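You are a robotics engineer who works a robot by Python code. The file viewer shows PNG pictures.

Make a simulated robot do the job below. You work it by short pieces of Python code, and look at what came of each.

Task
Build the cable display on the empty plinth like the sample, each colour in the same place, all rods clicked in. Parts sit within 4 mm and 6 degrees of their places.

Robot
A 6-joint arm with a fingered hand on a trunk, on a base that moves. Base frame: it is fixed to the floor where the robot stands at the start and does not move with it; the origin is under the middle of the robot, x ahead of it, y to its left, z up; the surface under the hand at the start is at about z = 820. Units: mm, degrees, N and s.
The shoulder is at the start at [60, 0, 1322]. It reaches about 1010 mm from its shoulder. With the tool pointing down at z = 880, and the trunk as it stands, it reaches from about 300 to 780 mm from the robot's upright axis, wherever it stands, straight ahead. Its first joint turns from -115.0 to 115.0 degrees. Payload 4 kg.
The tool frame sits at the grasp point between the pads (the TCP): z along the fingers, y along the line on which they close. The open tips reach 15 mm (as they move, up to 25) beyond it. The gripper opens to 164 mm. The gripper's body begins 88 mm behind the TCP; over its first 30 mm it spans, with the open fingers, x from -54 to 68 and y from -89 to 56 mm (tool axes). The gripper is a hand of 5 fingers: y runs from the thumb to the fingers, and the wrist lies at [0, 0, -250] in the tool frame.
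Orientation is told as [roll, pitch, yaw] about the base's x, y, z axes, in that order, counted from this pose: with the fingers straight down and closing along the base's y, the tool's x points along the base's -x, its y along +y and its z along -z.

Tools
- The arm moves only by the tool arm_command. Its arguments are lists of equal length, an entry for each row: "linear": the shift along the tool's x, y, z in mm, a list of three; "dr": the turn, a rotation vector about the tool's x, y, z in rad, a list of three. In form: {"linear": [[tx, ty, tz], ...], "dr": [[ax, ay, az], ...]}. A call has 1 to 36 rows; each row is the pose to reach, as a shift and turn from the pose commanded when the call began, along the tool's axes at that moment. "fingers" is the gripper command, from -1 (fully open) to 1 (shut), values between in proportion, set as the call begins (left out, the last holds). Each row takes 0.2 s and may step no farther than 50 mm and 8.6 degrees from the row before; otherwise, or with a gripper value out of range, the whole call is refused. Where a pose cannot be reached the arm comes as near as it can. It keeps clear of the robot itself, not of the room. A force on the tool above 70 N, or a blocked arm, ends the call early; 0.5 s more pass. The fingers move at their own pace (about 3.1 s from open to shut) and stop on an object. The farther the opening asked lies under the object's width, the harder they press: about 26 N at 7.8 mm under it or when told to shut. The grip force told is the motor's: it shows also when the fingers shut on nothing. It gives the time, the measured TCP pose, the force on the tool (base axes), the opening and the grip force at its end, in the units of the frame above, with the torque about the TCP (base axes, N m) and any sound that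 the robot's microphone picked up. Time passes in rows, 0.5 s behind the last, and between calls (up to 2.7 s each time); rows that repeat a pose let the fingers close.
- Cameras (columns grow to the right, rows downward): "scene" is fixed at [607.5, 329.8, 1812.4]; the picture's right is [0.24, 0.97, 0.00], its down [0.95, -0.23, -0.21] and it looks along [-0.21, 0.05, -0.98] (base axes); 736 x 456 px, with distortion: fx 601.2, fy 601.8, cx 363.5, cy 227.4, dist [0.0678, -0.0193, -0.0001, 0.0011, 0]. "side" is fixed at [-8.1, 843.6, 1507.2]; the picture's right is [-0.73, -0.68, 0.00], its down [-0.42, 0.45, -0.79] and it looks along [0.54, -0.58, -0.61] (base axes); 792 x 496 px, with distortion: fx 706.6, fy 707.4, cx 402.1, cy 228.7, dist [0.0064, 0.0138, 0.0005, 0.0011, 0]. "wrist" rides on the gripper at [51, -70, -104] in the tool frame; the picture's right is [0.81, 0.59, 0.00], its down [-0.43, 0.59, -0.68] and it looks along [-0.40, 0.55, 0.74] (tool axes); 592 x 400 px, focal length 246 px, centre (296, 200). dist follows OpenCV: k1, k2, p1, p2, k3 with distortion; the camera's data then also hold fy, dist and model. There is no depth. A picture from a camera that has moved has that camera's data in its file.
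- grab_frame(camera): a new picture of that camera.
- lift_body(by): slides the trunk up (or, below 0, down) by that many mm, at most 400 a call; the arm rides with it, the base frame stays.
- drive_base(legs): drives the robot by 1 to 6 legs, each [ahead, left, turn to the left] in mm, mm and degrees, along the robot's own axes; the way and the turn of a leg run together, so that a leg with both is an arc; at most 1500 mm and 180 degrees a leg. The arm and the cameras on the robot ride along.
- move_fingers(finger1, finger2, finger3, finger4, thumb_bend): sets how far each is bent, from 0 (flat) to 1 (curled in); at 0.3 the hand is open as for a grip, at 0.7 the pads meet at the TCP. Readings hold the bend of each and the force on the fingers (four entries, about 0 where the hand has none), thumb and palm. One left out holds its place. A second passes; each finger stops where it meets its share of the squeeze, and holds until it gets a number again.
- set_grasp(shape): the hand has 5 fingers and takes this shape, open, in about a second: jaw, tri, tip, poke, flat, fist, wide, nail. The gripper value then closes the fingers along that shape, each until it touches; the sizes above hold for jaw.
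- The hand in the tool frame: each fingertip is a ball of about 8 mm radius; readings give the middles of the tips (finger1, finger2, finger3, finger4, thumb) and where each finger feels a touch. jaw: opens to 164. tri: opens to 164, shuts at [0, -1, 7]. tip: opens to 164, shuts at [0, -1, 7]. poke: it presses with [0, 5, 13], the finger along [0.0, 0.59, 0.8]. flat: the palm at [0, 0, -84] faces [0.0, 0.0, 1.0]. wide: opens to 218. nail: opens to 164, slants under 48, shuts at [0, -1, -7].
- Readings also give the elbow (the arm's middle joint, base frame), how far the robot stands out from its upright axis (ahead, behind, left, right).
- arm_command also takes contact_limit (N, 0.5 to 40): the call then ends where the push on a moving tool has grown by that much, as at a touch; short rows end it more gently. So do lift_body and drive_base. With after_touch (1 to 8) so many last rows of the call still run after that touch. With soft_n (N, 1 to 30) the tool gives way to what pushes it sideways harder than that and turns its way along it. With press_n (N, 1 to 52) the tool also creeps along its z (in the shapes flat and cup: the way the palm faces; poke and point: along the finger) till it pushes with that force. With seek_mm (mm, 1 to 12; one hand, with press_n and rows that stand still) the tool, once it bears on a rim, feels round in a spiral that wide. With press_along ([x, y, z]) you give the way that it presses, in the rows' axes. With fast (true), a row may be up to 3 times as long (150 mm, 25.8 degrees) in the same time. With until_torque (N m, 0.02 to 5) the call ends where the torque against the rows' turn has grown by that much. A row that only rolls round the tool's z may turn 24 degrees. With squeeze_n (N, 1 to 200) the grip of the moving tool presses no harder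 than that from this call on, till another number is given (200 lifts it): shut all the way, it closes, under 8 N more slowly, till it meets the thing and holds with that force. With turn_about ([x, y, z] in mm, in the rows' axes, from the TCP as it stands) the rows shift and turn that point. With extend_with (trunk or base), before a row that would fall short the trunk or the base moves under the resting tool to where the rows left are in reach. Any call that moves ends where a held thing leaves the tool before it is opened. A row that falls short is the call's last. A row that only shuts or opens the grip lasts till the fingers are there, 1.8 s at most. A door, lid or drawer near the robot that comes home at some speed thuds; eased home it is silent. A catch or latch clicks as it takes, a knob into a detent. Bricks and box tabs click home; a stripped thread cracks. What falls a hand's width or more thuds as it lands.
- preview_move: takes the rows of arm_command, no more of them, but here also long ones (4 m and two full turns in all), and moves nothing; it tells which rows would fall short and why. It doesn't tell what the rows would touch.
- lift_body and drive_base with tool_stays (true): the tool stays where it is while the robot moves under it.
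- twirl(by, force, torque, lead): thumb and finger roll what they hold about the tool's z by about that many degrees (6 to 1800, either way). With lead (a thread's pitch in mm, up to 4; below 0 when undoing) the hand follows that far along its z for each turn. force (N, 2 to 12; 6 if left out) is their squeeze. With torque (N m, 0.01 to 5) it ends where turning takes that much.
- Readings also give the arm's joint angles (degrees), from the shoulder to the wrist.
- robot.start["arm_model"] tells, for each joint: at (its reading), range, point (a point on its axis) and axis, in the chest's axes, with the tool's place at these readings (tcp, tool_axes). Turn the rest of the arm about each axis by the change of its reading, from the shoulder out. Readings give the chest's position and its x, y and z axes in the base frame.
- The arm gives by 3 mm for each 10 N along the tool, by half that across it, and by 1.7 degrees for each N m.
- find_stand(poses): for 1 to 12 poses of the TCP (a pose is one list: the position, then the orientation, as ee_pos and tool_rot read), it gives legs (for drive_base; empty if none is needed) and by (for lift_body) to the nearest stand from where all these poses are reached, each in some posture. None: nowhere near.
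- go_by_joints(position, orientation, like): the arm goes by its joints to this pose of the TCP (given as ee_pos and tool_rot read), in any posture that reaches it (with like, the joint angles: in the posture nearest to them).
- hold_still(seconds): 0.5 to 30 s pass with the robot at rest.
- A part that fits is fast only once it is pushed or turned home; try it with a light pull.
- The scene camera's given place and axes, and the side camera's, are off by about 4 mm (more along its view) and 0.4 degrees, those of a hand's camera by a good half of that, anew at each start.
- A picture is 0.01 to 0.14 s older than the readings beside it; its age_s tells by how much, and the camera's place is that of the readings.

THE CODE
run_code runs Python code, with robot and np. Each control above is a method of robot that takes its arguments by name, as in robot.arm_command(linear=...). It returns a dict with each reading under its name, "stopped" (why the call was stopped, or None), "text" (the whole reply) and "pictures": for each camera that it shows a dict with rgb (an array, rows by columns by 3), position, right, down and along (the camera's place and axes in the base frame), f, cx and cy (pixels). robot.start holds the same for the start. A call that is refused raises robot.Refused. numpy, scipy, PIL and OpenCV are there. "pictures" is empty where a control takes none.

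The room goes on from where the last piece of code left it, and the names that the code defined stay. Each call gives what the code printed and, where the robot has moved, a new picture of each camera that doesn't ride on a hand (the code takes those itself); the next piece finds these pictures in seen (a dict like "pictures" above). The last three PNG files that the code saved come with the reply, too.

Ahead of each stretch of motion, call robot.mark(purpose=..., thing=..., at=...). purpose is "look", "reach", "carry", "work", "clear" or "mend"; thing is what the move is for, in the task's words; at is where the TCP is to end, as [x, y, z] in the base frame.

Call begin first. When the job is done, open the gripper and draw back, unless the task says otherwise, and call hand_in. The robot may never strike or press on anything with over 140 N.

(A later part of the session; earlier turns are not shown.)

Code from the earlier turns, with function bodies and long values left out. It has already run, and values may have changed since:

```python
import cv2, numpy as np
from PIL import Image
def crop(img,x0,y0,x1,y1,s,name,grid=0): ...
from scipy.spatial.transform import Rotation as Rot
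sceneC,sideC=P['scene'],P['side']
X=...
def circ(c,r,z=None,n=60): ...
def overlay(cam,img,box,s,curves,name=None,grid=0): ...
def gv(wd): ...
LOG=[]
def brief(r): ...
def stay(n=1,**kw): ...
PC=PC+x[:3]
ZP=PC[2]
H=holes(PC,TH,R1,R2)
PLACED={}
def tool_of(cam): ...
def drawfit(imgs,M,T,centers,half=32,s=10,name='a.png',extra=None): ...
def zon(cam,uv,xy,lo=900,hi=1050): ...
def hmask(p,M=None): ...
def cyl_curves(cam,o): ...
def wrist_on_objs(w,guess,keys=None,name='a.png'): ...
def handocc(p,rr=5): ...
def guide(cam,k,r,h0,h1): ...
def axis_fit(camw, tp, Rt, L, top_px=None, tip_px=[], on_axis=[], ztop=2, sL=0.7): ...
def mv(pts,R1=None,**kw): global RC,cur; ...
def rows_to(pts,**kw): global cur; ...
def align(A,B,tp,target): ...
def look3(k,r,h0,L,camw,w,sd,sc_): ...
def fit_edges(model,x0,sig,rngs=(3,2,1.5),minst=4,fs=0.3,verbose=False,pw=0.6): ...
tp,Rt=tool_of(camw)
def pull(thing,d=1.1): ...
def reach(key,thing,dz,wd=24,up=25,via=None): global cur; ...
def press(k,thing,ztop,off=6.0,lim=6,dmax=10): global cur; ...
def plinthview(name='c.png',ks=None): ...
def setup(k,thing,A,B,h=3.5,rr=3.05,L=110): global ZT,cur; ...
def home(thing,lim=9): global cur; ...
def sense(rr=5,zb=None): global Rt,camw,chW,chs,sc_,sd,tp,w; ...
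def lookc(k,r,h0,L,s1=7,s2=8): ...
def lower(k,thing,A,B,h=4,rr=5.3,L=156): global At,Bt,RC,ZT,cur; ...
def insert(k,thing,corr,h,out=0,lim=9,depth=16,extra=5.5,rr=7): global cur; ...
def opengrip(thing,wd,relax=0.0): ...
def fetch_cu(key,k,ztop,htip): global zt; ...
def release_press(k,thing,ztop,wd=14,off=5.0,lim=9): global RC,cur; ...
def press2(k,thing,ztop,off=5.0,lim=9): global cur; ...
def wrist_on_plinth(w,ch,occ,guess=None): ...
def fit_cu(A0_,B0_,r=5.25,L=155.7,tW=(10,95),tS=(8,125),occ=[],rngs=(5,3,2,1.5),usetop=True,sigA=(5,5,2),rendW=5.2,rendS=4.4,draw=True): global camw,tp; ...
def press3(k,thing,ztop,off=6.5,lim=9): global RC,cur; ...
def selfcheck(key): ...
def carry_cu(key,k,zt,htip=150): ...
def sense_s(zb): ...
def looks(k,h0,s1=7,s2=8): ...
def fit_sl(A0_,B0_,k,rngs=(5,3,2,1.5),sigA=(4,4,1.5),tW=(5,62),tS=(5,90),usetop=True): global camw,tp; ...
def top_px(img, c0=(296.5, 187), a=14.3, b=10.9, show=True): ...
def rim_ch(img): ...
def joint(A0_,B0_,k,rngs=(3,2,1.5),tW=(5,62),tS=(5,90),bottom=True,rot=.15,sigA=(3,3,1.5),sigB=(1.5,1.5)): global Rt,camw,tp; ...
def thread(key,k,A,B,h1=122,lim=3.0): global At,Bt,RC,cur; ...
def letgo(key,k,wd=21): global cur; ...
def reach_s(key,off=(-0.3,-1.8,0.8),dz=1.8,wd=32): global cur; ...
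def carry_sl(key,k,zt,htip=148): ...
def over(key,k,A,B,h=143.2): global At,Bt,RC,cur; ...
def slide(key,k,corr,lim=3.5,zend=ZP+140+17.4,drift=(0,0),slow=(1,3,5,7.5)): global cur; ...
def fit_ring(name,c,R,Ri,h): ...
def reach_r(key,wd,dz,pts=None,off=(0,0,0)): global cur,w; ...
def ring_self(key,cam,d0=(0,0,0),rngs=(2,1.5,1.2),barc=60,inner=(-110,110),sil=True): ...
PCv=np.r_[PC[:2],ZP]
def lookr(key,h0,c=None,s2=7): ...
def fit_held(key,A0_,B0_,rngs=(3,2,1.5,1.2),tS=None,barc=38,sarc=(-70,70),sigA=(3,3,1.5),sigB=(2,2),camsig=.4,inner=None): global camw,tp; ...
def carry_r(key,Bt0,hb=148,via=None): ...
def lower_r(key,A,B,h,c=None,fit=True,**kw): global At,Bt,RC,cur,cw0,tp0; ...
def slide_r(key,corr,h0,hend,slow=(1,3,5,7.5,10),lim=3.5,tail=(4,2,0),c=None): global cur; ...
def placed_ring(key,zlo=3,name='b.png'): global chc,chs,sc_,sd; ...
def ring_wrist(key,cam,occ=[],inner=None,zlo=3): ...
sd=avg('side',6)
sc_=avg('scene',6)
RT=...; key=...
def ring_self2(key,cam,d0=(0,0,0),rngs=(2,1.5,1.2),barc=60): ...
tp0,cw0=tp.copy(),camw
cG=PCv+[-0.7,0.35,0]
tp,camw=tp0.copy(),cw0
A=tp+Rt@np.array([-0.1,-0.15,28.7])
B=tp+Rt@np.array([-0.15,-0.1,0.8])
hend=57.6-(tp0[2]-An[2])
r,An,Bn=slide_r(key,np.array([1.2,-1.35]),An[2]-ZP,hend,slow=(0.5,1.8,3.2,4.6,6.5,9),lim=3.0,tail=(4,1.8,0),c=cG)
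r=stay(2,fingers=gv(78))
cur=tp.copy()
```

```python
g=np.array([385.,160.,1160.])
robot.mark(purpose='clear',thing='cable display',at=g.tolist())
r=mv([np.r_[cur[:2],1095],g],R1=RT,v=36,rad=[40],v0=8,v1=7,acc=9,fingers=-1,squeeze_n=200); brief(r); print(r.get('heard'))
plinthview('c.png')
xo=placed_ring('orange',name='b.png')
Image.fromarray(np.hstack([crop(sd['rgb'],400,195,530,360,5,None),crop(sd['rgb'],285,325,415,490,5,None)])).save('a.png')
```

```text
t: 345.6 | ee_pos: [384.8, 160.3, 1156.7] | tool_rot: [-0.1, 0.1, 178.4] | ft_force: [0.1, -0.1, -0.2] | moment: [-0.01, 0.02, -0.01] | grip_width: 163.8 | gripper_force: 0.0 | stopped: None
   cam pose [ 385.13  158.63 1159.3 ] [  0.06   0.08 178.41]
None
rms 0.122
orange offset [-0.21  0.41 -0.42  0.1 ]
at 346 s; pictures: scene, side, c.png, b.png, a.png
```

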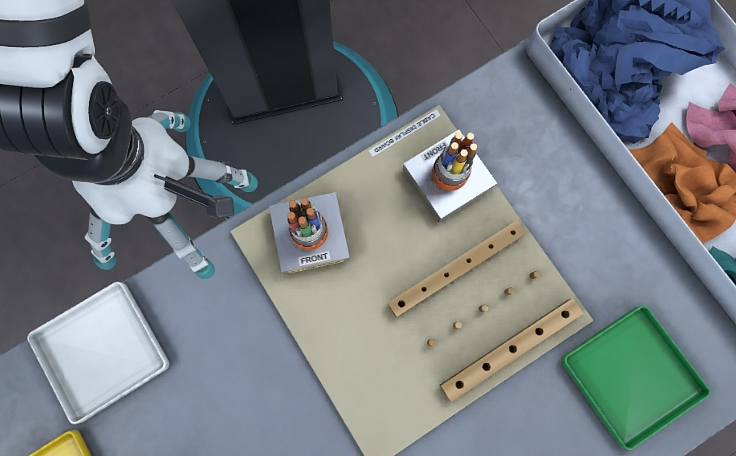

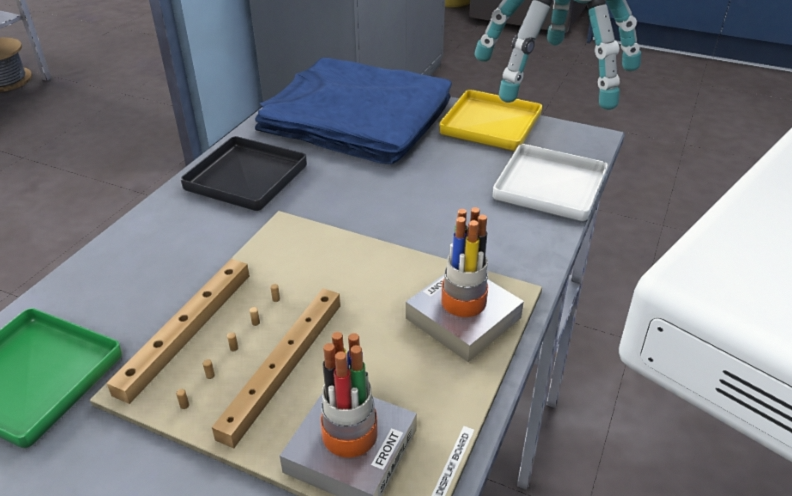

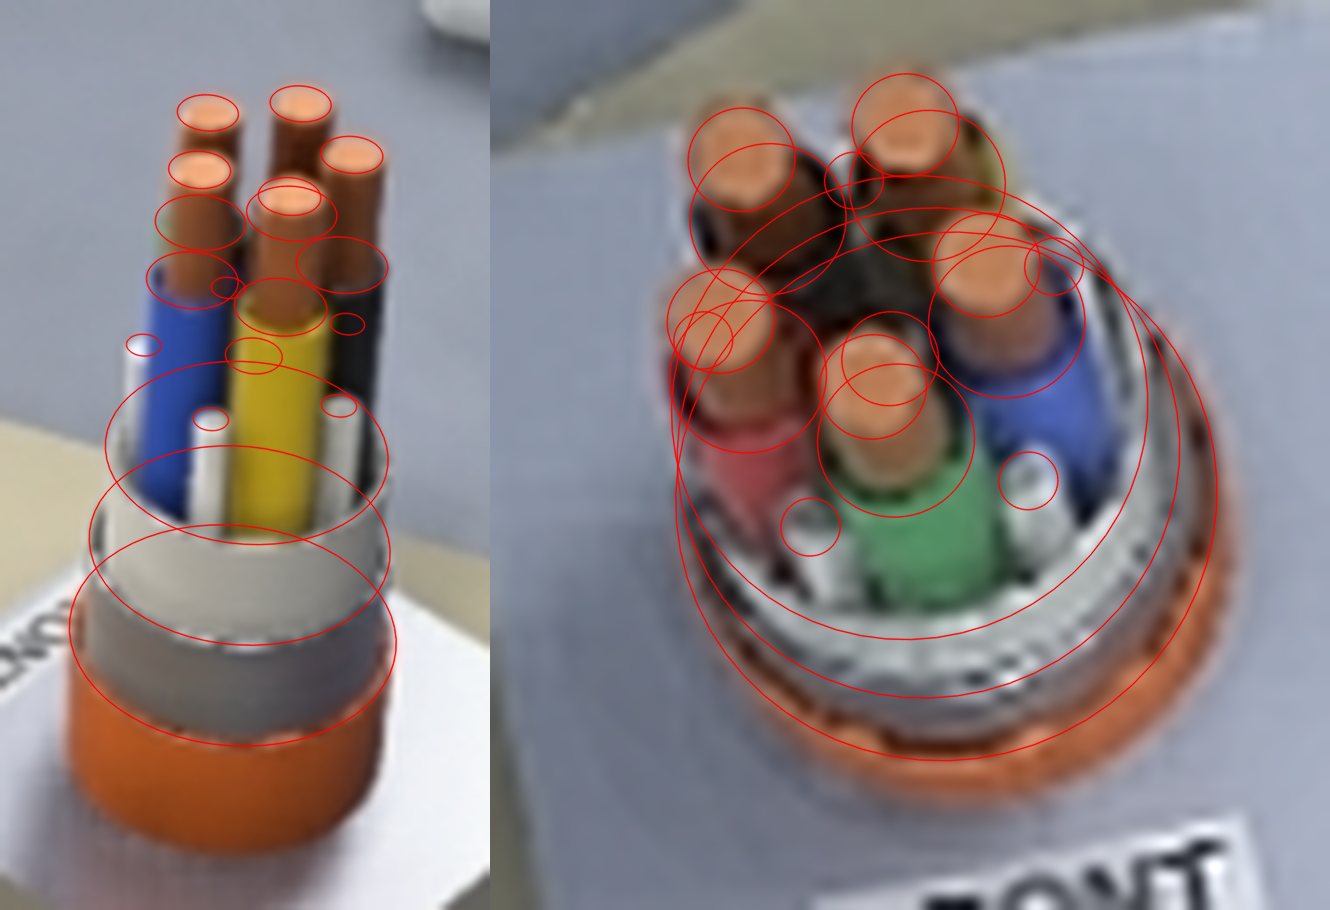

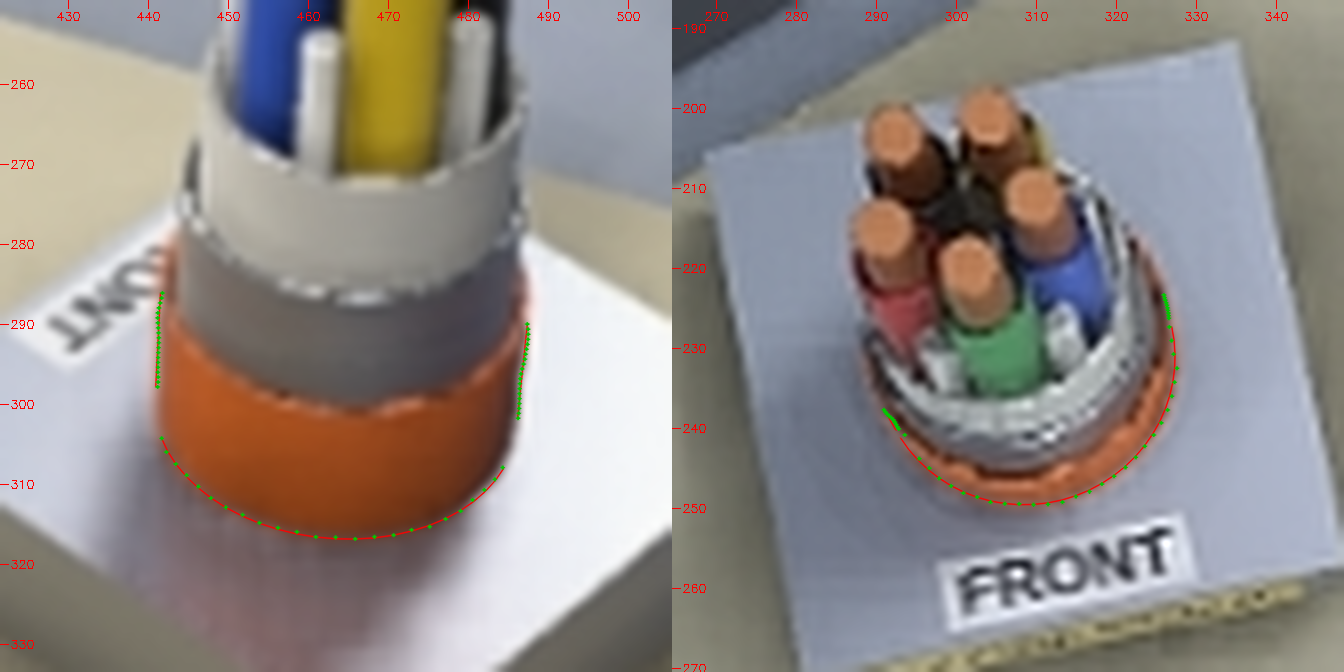

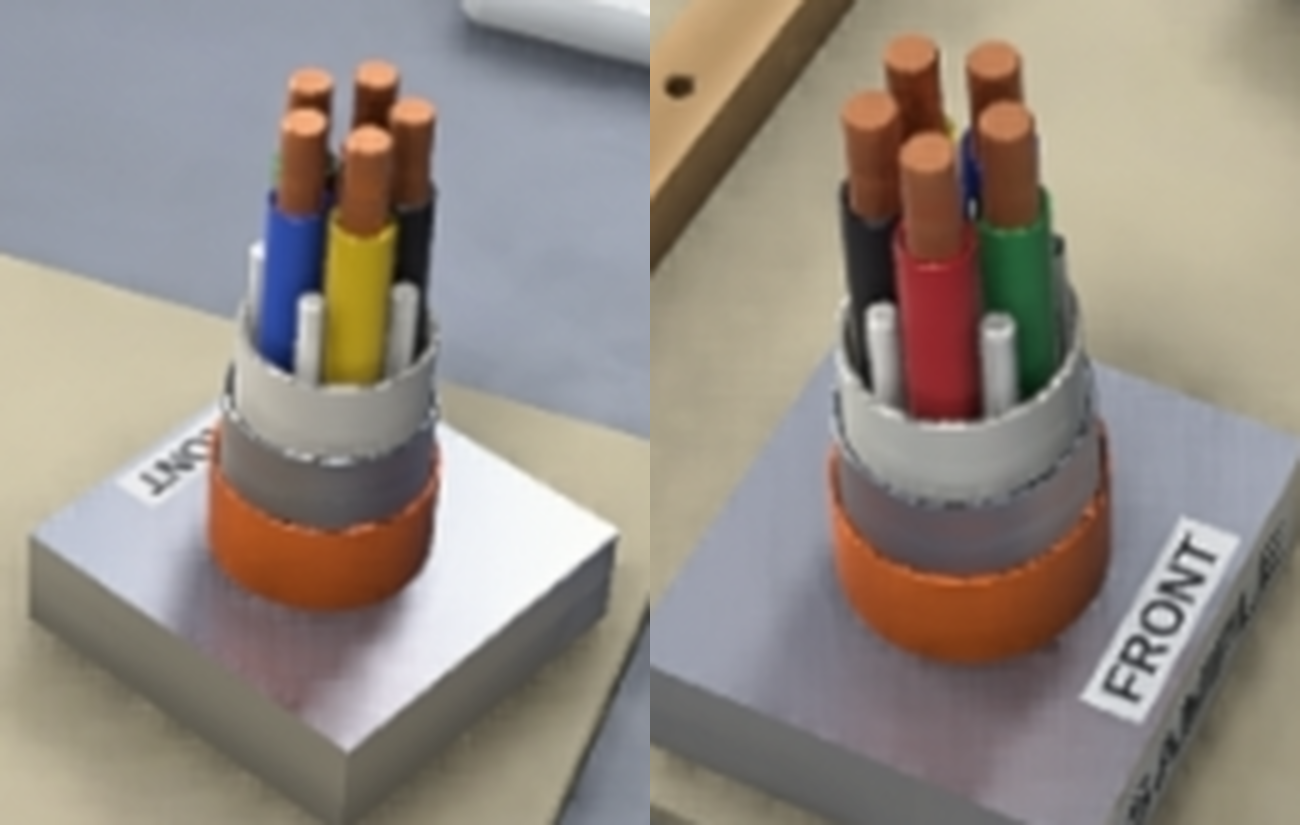

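```python
print([(r_['t'],r_['heard']) for r_ in LOG if r_.get('heard')])
print('max force',max(np.linalg.norm(r_['ft_force']) for r_ in LOG))
SC=np.mean([X['S'+c] for c in('green','red','black','yellow','blue')],0); fr=(X['sFR']+X['sFL'])/2-SC
a=np.arctan2(fr[1],fr[0])-np.arctan2(*(H['H0']-PCv)[1::-1]); Rz=Rot.from_euler('z',a).as_matrix()
for c,k_ in dict(green='H0',blue='H1',yellow='H2',black='H3',red='H4').items():
    print(c,(np.r_[SC[:2],ZP]+Rz@(H[k_]-PCv)+[0,0,140]-X['S'+c]).round(1))
cv=[(circ(np.r_[SC[:2],ZP]+Rz@(np.array([p[0],p[1],p[3]])-PCv),p[4]),(0,255,255)) for p in PLACED.values()]
overlay(sideC,sd['rgb'],(305,320,395,465),6,cv,'a.png')
s0=robot.start['pictures']
Image.fromarray(np.vstack([np.hstack([s0['scene']['rgb'],sc_['rgb']]),np.hstack([s0['side']['rgb'][:,:736],sd['rgb'][:,:736]])]).astype(np.uint8)).save('b.png')
```

```text
[(18.2, 'snap'), (33.5, 'snap'), (52.0, 'snap'), (64.0, 'snap'), (81.6, 'snap'), (97.4, 'snap'), (101.1, 'pop'), (112.7, 'snap'), (130.3, 'snap'), (151.6, 'snap'), (169.2, 'snap'), (188.0, 'snap'), (208.5, 'snap')]
max force 6.020797289396148
green [-0.2  0.1 -0.3]
blue [-0.  -0.1 -0.3]
yellow [ 0.2 -0.1 -0.3]
black [ 0.1  0.1 -0.3]
red [-0.  -0.  -0.3]
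at 346 s; pictures: a.png, b.png
```

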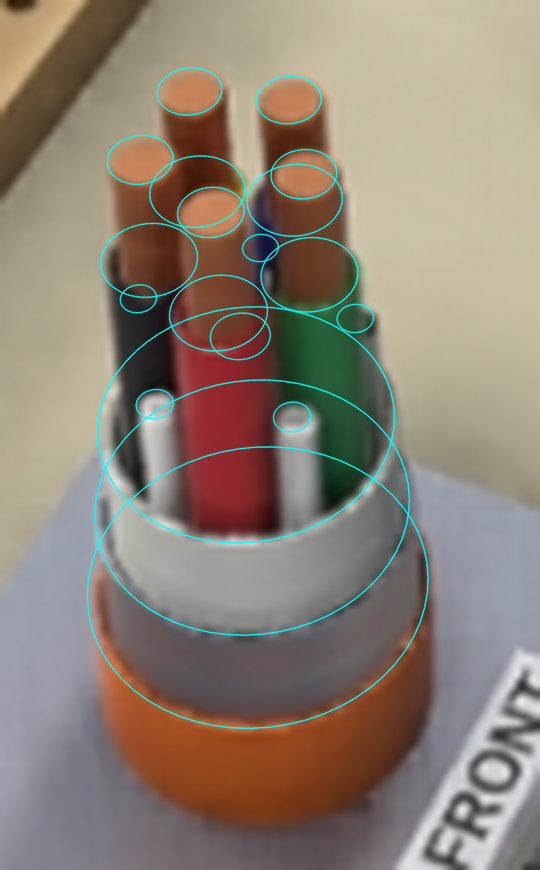

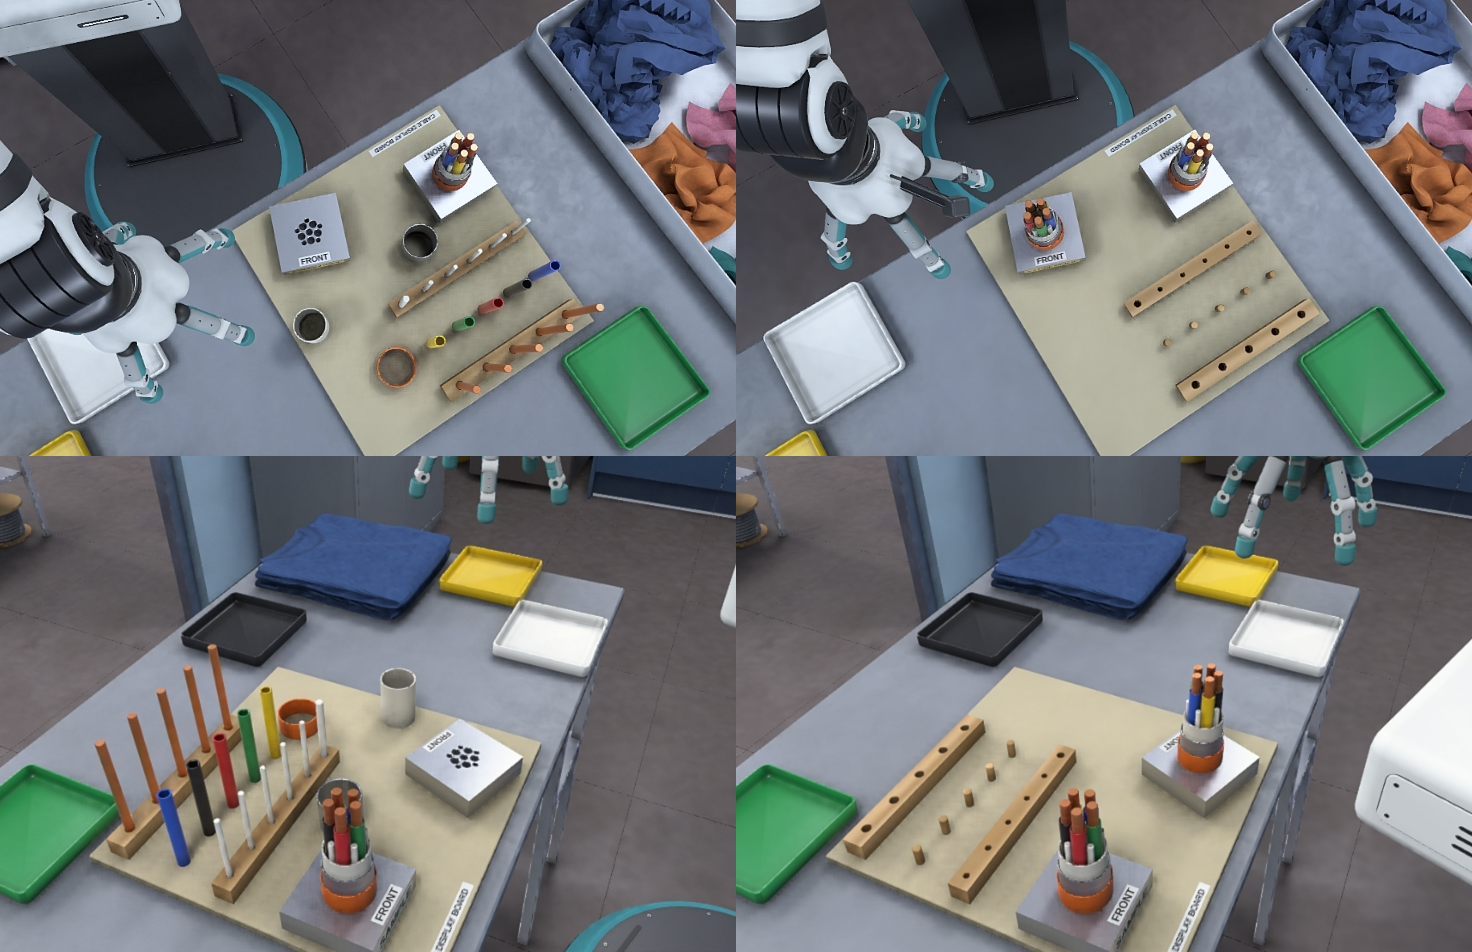

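Request:
hand_in()

```text
Handed in.
```

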